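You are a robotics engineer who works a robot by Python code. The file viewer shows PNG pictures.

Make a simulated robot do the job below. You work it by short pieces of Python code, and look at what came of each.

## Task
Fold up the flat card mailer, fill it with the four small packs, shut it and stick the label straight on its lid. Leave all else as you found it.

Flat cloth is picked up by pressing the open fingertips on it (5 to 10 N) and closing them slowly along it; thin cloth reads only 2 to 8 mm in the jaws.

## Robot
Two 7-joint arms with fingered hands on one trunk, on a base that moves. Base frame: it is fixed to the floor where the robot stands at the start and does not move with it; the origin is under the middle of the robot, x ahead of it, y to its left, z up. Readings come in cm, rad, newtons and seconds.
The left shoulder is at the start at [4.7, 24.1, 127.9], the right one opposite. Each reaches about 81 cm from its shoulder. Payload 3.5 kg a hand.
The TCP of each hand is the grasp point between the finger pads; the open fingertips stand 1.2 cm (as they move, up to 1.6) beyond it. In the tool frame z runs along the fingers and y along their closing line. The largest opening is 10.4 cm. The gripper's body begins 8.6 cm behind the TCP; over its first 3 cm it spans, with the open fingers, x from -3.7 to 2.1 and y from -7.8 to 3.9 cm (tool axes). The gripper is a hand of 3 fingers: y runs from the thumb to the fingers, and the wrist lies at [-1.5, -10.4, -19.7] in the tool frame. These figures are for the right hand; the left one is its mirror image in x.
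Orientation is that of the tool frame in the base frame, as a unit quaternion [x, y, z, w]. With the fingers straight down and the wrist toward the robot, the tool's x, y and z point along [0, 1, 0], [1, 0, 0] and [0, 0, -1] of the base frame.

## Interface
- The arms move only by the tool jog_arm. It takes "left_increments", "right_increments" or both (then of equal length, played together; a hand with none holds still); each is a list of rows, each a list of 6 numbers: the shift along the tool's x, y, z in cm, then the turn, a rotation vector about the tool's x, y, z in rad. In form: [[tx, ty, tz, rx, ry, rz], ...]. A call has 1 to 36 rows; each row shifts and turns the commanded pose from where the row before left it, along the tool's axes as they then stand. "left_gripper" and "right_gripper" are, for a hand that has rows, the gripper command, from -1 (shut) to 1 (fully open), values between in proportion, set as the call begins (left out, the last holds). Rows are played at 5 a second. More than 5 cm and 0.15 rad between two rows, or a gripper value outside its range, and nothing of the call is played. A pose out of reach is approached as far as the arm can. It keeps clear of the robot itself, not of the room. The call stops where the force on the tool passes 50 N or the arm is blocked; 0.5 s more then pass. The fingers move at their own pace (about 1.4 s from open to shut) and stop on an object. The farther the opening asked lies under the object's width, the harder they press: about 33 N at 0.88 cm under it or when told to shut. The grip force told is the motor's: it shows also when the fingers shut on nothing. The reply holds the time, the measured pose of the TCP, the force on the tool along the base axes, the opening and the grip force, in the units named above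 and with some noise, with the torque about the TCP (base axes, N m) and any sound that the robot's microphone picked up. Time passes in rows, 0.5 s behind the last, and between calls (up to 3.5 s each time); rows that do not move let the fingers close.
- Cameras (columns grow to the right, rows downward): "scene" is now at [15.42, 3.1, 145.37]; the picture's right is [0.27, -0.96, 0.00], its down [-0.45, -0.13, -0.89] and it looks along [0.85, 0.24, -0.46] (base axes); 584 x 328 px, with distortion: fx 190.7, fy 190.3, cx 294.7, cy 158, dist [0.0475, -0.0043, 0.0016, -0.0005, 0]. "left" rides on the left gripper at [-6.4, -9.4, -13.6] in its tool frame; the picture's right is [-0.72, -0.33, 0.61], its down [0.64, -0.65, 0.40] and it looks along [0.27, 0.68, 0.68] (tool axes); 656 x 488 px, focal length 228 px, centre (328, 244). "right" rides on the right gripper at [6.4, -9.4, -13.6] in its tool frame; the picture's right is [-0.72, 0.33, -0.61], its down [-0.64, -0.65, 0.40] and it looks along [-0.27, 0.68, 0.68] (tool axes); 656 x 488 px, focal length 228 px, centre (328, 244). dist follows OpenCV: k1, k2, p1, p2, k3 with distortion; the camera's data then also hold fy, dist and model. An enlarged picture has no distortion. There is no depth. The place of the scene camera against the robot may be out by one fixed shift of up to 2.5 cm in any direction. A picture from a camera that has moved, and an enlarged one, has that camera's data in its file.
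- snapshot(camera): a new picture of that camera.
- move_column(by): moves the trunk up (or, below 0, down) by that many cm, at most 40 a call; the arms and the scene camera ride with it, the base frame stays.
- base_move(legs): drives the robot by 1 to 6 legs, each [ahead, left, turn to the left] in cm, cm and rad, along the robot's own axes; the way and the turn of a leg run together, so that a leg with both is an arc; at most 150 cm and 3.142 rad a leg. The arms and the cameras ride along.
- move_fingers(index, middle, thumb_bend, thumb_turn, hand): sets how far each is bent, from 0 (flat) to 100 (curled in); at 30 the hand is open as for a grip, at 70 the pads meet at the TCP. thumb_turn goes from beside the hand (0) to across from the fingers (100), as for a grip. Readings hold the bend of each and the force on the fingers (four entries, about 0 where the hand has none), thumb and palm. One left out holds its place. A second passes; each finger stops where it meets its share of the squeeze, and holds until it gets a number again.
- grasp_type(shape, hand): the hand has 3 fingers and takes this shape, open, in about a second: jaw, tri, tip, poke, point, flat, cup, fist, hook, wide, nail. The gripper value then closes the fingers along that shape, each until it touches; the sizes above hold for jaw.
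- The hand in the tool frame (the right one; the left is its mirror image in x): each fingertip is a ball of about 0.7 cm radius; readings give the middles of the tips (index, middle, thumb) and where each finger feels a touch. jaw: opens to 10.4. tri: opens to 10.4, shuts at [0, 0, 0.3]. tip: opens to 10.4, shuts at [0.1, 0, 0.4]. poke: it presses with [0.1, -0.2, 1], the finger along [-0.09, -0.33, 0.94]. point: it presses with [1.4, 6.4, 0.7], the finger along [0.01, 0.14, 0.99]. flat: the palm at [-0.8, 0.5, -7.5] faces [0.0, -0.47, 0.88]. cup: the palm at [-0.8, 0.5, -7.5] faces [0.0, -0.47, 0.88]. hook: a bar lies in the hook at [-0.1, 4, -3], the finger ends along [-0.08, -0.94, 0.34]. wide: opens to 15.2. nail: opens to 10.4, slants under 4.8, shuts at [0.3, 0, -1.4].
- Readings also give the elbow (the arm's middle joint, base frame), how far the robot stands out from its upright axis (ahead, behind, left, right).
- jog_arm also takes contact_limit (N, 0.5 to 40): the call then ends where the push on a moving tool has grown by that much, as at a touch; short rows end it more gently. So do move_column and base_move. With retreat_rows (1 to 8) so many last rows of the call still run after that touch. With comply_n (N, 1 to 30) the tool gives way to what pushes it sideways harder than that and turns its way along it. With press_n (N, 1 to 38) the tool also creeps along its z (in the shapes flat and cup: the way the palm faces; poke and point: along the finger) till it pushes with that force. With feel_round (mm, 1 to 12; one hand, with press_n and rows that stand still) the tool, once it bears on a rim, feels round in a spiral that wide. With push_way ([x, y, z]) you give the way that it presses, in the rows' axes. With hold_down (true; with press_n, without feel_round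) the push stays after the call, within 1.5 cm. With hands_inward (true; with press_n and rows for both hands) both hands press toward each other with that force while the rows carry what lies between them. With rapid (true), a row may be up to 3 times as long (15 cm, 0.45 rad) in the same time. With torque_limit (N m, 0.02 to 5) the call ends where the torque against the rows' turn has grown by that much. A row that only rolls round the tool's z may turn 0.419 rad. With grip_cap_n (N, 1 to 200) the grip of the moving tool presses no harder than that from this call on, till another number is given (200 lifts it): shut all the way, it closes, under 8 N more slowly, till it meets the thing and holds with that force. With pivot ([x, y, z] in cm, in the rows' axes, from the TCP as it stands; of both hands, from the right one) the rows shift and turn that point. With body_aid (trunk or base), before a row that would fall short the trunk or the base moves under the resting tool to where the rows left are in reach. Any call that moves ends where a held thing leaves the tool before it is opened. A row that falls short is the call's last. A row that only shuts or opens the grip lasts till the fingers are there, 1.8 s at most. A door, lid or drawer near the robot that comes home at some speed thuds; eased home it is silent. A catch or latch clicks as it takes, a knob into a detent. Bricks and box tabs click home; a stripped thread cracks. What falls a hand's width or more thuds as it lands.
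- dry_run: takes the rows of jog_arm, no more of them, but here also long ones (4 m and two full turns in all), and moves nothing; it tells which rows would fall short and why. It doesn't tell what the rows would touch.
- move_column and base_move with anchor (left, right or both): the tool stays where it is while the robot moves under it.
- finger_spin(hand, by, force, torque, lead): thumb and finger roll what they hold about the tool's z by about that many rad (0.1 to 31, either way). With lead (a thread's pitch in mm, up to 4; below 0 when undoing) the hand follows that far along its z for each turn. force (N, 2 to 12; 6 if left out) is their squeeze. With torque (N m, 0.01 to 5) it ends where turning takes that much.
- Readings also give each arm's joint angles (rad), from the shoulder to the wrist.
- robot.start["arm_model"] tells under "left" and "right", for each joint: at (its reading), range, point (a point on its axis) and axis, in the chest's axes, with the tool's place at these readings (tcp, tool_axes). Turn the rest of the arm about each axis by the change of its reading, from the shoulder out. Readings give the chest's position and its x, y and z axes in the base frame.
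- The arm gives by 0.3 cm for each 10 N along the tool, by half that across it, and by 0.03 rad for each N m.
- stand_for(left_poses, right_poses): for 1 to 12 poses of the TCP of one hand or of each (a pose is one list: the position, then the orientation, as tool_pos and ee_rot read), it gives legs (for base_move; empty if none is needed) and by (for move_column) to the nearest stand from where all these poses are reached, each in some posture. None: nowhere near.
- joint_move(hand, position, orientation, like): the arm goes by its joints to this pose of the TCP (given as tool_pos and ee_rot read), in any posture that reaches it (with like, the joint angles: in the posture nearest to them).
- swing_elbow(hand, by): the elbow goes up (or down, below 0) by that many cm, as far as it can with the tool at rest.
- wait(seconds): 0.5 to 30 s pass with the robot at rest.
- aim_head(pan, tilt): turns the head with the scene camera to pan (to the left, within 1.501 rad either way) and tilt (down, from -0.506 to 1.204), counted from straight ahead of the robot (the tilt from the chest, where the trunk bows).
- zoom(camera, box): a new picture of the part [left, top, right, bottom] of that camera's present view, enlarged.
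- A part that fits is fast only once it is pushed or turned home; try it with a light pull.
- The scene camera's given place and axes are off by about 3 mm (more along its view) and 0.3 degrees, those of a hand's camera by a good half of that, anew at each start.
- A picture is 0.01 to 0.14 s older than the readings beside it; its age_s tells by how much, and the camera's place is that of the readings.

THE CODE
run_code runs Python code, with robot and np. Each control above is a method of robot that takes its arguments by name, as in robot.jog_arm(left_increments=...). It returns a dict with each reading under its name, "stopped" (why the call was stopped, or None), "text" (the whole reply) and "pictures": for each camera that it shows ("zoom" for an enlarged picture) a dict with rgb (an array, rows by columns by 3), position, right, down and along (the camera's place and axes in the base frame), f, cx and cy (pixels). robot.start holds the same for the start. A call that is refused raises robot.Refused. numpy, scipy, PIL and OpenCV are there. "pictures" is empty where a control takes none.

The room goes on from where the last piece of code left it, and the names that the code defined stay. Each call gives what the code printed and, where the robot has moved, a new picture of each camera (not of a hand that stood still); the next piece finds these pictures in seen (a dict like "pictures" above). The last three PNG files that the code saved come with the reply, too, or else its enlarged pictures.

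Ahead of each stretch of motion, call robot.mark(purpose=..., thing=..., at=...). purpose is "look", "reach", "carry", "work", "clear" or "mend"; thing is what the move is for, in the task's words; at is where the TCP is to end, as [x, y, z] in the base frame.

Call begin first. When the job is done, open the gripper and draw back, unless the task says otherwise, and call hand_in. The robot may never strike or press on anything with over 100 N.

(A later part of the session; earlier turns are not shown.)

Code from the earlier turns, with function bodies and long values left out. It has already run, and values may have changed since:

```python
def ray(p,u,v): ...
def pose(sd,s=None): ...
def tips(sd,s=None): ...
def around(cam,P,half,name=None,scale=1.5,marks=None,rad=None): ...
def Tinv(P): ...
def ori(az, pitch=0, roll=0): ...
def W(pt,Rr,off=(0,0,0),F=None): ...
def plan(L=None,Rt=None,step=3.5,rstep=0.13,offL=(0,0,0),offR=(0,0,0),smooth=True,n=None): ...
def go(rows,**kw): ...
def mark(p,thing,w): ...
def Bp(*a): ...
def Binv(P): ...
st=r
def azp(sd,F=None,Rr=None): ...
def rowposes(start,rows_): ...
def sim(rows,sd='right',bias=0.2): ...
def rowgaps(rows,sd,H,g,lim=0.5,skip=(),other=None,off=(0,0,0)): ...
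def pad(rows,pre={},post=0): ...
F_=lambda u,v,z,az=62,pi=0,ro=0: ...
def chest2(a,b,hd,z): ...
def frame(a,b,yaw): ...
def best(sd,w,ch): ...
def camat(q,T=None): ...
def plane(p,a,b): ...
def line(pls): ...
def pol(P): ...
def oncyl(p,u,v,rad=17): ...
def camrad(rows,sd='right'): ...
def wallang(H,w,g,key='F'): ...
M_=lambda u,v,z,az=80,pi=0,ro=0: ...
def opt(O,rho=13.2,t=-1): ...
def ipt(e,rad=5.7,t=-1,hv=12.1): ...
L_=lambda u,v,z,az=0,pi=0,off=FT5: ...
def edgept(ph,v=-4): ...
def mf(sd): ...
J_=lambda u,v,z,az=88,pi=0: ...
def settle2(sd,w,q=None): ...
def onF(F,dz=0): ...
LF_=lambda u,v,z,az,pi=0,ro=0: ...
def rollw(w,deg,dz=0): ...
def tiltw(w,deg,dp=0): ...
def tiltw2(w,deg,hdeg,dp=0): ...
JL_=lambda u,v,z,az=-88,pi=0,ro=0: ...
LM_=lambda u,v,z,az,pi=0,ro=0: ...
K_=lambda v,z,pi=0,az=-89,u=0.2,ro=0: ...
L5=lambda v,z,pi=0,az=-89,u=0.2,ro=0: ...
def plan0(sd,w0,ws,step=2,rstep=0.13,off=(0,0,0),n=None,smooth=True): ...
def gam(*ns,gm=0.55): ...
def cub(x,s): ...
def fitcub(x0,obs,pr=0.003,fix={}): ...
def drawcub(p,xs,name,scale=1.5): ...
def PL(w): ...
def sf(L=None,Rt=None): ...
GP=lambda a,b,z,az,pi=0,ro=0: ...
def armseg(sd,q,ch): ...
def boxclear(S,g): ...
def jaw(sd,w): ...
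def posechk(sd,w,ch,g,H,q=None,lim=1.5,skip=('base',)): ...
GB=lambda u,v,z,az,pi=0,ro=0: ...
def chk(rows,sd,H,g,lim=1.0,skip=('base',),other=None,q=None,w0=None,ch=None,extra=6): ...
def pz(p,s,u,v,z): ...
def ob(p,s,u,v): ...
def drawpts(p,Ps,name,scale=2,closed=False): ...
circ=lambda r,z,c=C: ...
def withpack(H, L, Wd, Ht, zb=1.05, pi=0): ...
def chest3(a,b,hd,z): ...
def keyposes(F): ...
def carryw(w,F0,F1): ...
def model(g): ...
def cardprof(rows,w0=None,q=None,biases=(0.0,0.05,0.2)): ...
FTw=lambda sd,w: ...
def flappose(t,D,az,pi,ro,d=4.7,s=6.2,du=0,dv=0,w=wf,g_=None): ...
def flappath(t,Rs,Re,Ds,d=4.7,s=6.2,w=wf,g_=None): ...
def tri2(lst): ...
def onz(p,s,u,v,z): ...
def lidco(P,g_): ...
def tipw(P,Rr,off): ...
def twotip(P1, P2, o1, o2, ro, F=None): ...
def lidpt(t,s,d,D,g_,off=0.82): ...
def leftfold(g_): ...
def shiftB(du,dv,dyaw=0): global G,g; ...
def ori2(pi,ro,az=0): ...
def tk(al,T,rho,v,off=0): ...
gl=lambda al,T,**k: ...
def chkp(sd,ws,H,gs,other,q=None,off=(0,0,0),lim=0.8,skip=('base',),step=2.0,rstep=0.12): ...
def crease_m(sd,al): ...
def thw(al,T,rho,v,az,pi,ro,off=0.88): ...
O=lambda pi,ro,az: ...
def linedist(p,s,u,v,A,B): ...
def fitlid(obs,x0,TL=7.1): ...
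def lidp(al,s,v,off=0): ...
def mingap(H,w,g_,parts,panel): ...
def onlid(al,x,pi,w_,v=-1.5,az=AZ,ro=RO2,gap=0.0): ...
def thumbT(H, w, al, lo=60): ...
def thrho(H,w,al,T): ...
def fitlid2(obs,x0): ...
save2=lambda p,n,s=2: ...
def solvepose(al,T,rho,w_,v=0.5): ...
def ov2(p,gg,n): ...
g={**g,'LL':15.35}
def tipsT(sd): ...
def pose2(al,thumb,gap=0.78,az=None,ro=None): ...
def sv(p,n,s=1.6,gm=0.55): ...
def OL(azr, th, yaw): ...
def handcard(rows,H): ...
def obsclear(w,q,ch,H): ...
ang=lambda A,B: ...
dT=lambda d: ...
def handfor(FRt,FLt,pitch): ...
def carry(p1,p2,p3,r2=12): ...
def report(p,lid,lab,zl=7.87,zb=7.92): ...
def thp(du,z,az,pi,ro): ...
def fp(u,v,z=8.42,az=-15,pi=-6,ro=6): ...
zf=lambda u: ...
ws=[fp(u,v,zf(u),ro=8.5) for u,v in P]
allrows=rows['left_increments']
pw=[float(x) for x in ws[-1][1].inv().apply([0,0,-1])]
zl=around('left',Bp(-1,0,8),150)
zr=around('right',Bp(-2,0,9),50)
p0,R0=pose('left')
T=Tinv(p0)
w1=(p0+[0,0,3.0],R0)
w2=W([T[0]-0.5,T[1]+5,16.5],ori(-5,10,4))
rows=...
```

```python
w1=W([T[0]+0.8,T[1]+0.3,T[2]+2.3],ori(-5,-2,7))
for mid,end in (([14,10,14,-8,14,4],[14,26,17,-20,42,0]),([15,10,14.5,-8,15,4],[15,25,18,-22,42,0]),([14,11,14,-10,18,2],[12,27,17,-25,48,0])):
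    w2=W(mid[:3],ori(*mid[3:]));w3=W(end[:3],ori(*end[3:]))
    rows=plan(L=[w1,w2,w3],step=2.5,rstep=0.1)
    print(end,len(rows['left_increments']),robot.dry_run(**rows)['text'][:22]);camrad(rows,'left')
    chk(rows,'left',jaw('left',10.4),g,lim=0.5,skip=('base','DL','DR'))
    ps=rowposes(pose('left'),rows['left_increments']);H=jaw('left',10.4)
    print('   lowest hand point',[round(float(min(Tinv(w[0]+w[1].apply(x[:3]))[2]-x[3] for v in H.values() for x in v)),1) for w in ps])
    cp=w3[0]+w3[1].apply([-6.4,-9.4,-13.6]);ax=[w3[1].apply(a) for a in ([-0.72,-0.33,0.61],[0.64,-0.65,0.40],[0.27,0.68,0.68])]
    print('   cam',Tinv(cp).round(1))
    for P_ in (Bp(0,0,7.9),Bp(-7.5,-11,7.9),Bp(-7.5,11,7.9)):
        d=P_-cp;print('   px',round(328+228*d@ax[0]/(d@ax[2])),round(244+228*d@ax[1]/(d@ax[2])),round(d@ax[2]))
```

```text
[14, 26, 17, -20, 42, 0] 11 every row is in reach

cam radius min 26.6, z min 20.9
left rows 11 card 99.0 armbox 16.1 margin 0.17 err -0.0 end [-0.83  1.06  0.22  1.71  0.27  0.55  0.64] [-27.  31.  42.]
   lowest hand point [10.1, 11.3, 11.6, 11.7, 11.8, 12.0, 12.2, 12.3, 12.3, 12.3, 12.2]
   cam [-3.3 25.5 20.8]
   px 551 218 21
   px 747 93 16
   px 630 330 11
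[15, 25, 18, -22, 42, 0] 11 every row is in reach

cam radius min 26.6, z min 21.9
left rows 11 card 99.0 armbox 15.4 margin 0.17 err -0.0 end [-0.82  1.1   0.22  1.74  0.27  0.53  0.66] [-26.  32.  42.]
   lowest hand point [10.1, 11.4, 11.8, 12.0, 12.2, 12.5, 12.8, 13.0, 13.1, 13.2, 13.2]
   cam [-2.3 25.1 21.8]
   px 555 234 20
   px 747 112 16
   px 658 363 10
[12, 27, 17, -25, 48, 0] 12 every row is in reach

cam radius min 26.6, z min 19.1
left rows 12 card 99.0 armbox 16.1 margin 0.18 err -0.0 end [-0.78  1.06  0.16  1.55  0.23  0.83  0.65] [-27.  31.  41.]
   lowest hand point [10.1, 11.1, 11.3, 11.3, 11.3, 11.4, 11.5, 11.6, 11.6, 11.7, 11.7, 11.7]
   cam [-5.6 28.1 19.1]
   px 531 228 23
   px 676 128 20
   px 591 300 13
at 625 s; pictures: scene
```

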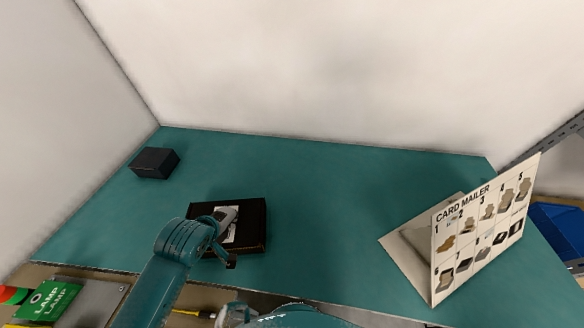

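```python
w2=W([14,11,14.5],ori(-10,18,2));w3=W([11,30,21],ori(-25,46,0))
rows=plan(L=[w1,w2,w3],step=2.5,rstep=0.1)
print(len(rows['left_increments']),robot.dry_run(**rows)['text'][:22]);camrad(rows,'left')
o=chk(rows,'left',jaw('left',10.4),g,lim=0.5,skip=('base','DL','DR'))
if o[2]>0.05 and o[3]>-0.3:
    mark('clear','card mailer',w3)
    r=go(rows,left_gripper=1.0)
    zs=around('scene',Bp(-0.5,0,6),56,'a.png',1.7)
    zl=around('left',Bp(0,0,6),140); sv(zl,'c.png',1.5,0.65)
    zr=around('right',Bp(-2,0,6),90); sv(zr,'b.png',1.5,0.6)
```

```text
13 every row is in reach

cam radius min 26.6, z min 23.7
left rows 13 card 99.0 armbox 16.4 margin 0.00 err -0.7 end [-0.95  1.02  0.47  1.6   0.03  0.82  0.9 ] [-29.  31.  43.]
at 625 s; pictures: scene
```

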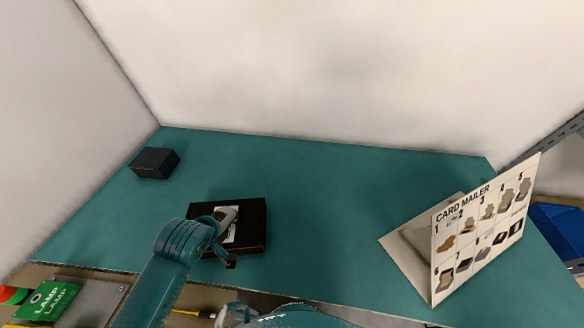

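```python
w2=W([14,11,14],ori(-10,18,2));w3=W([12,31,18.5],ori(-25,48,0))
rows=plan(L=[w1,w2,w3],step=2.5,rstep=0.1)
print(len(rows['left_increments']),robot.dry_run(**rows)['text'][:22]);camrad(rows,'left')
o=chk(rows,'left',jaw('left',10.4),g,lim=0.5,skip=('base','DL','DR'))
if o[2]>0.05 and o[3]>-0.3:
    mark('clear','card mailer',w3)
    r=go(rows,left_gripper=1.0)
    zs=around('scene',Bp(-0.5,0,6),56,'a.png',1.7)
    zl=around('left',Bp(0,0,6),140); sv(zl,'c.png',1.5,0.65)
    zr=around('right',Bp(-2,0,6),90); sv(zr,'b.png',1.5,0.6)
```

```text
13 every row is in reach

cam radius min 26.6, z min 20.5
left rows 13 card 99.0 armbox 16.1 margin 0.12 err -0.0 end [-0.78  1.08  0.23  1.43  0.18  0.92  0.78] [-26.  32.  42.]
t 628.6 stopped: None
  + left joints allow a turn about the tool's z of [3.142, -1.047]
  left T [11.82 31.02 18.35] F [0.5 0.2 0. ] w 9.62 g 0.1 jaw [31.0, 30.0, 33.0, 97.0] ff [0.1, 0.0, 0.0, 0.0, 0.0, 0.0]
     tips [[15.41, 28.7, 22.46], [16.1, 30.14, 22.41], [8.21, 32.7, 13.93]] elb [-22.  34.  46.] q [-0.89  1.31  0.05  1.44  0.59  1.01  0.51]
at 633 s; pictures: scene, left, a.png, c.png, b.png
```

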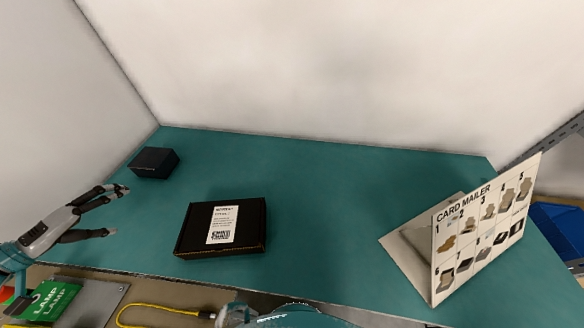

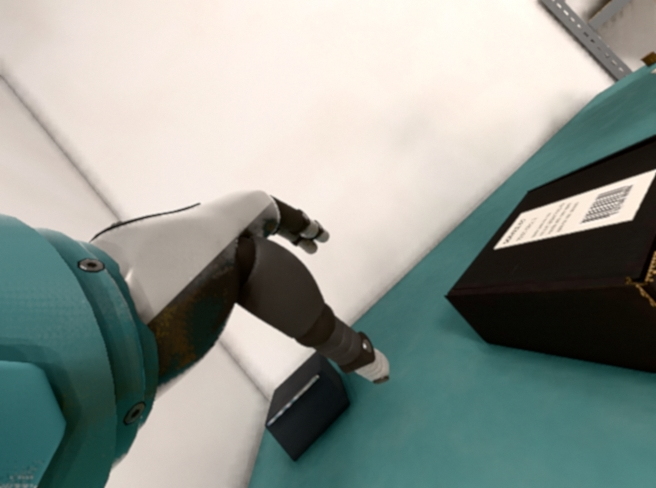

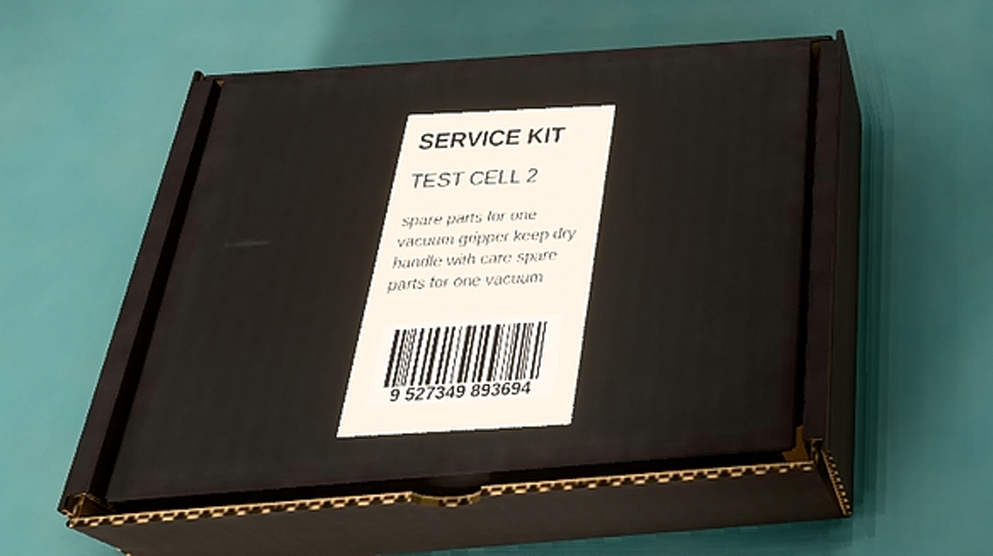

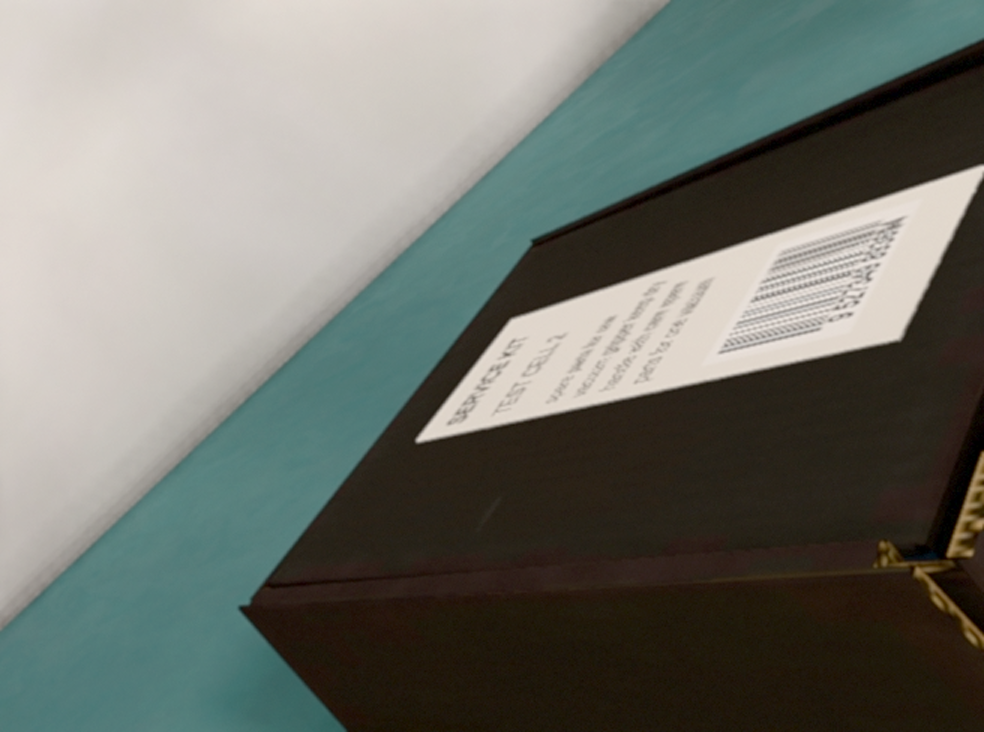

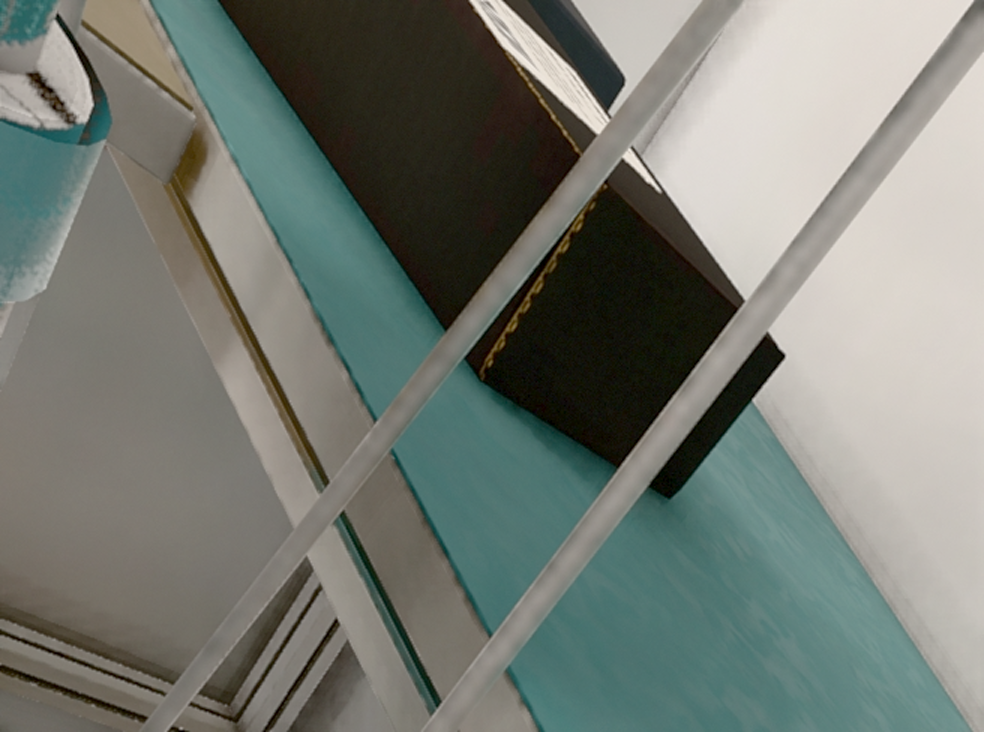

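```python
s=2/1.7
lid=dict(rl=(224,80),rr=(810,42),fr=(794,452),fl=(106,500))
lab=dict(rl=(408,114),rr=(615,104),fr=(570,424),fl=(336,437))
report(zs,{k:(v[0]*s,v[1]*s) for k,v in lid.items()},{k:(v[0]*s,v[1]*s) for k,v in lab.items()},7.8,7.85)
def tri_(p1,s1,a,p2,s2,b):
    o1,d1=ray(p1,(a[0]+.5)/s1-.5,(a[1]+.5)/s1-.5);o2,d2=ray(p2,(b[0]+.5)/s2-.5,(b[1]+.5)/s2-.5)
    t=np.linalg.lstsq(np.c_[d1,-d2],o2-o1,rcond=None)[0];A=o1+t[0]*d1;B=o2+t[1]*d2
    return Binv((A+B)/2).round(2),round(float(np.linalg.norm(A-B)),2)
for k,b in dict(rl=(416,441),rr=(511,319),fl=(900,340),fr=(986,164)).items(): print(k,tri_(zs,1.7,lab[k],zl,1.5,b))
zc=robot.zoom(camera='scene',box=[400,150,570,310])['pictures']['zoom'];sv(zc,'b.png',1.8,0.8)
zf_=around('scene',Bp(-7.5,0,6),56);sv(zf_,'a.png',1.7,0.6)
sv(robot.start['pictures']['scene'],'c.png',1.7,0.8)
```

```text
lid {'rl': [7.58, 11.2], 'rr': [7.65, -11.07], 'fr': [-7.6, -11.26], 'fl': [-7.53, 10.87]} centre [ 0.03 -0.07  7.8 ] angles [ 0.2 -0.2  0.7  1.3]
label {'rl': [5.62, 3.87], 'rr': [5.49, -3.85], 'fr': [-6.2, -3.79], 'fl': [-6.08, 3.87]} far edge angle -0.9 right edge -0.3 left edge 0.0 centre [-0.29  0.03  7.85]
rl (array([5.68, 3.9 , 7.93]), 0.21)
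rr (array([ 5.62, -3.79,  7.92]), 0.31)
fl (array([-5.76,  4.08,  7.5 ]), 0.38)
fr (array([-5.85, -3.64,  7.51]), 0.46)
at 637 s; pictures: b.png, a.png, c.png
```

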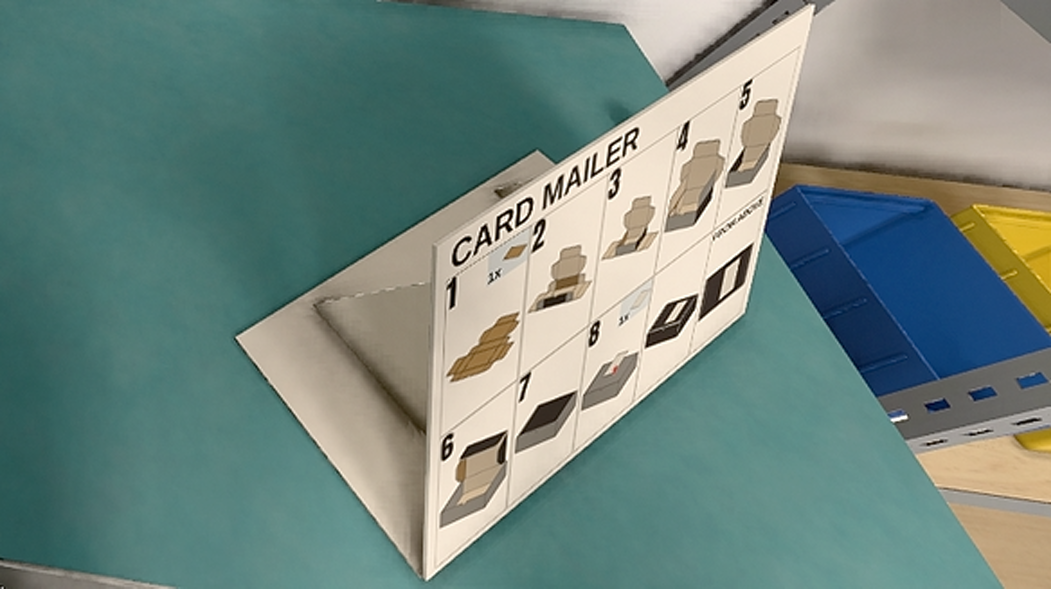

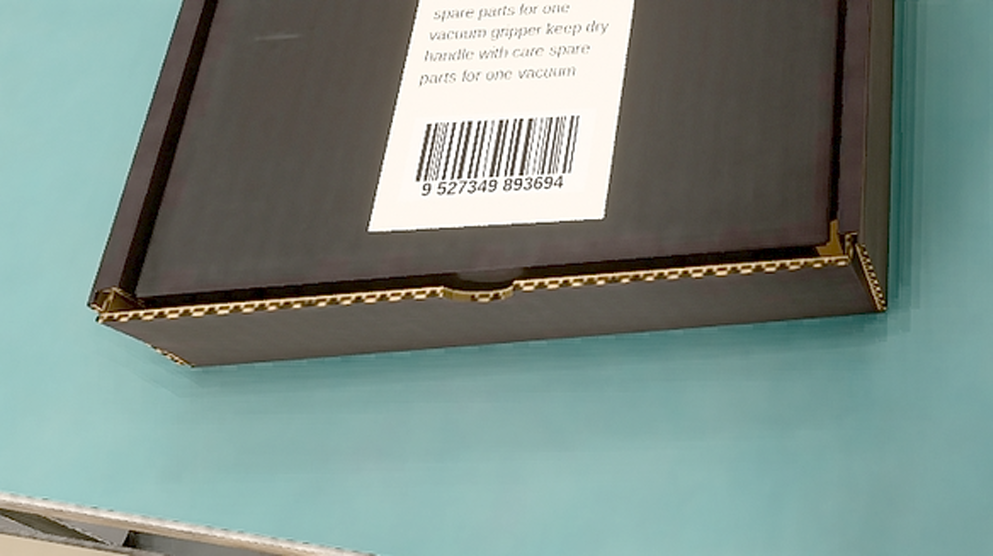

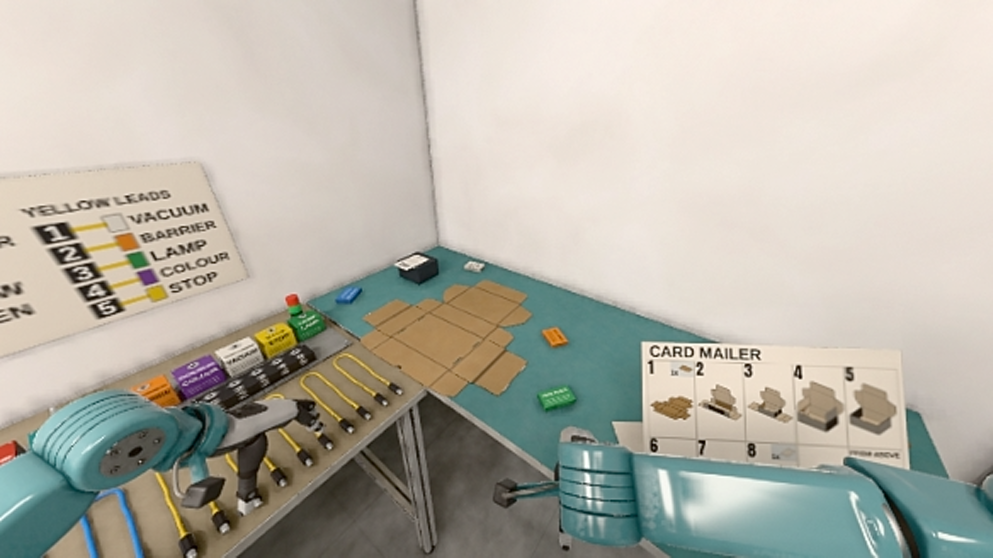

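Request:
hand_in()

```text
Handed in.
```

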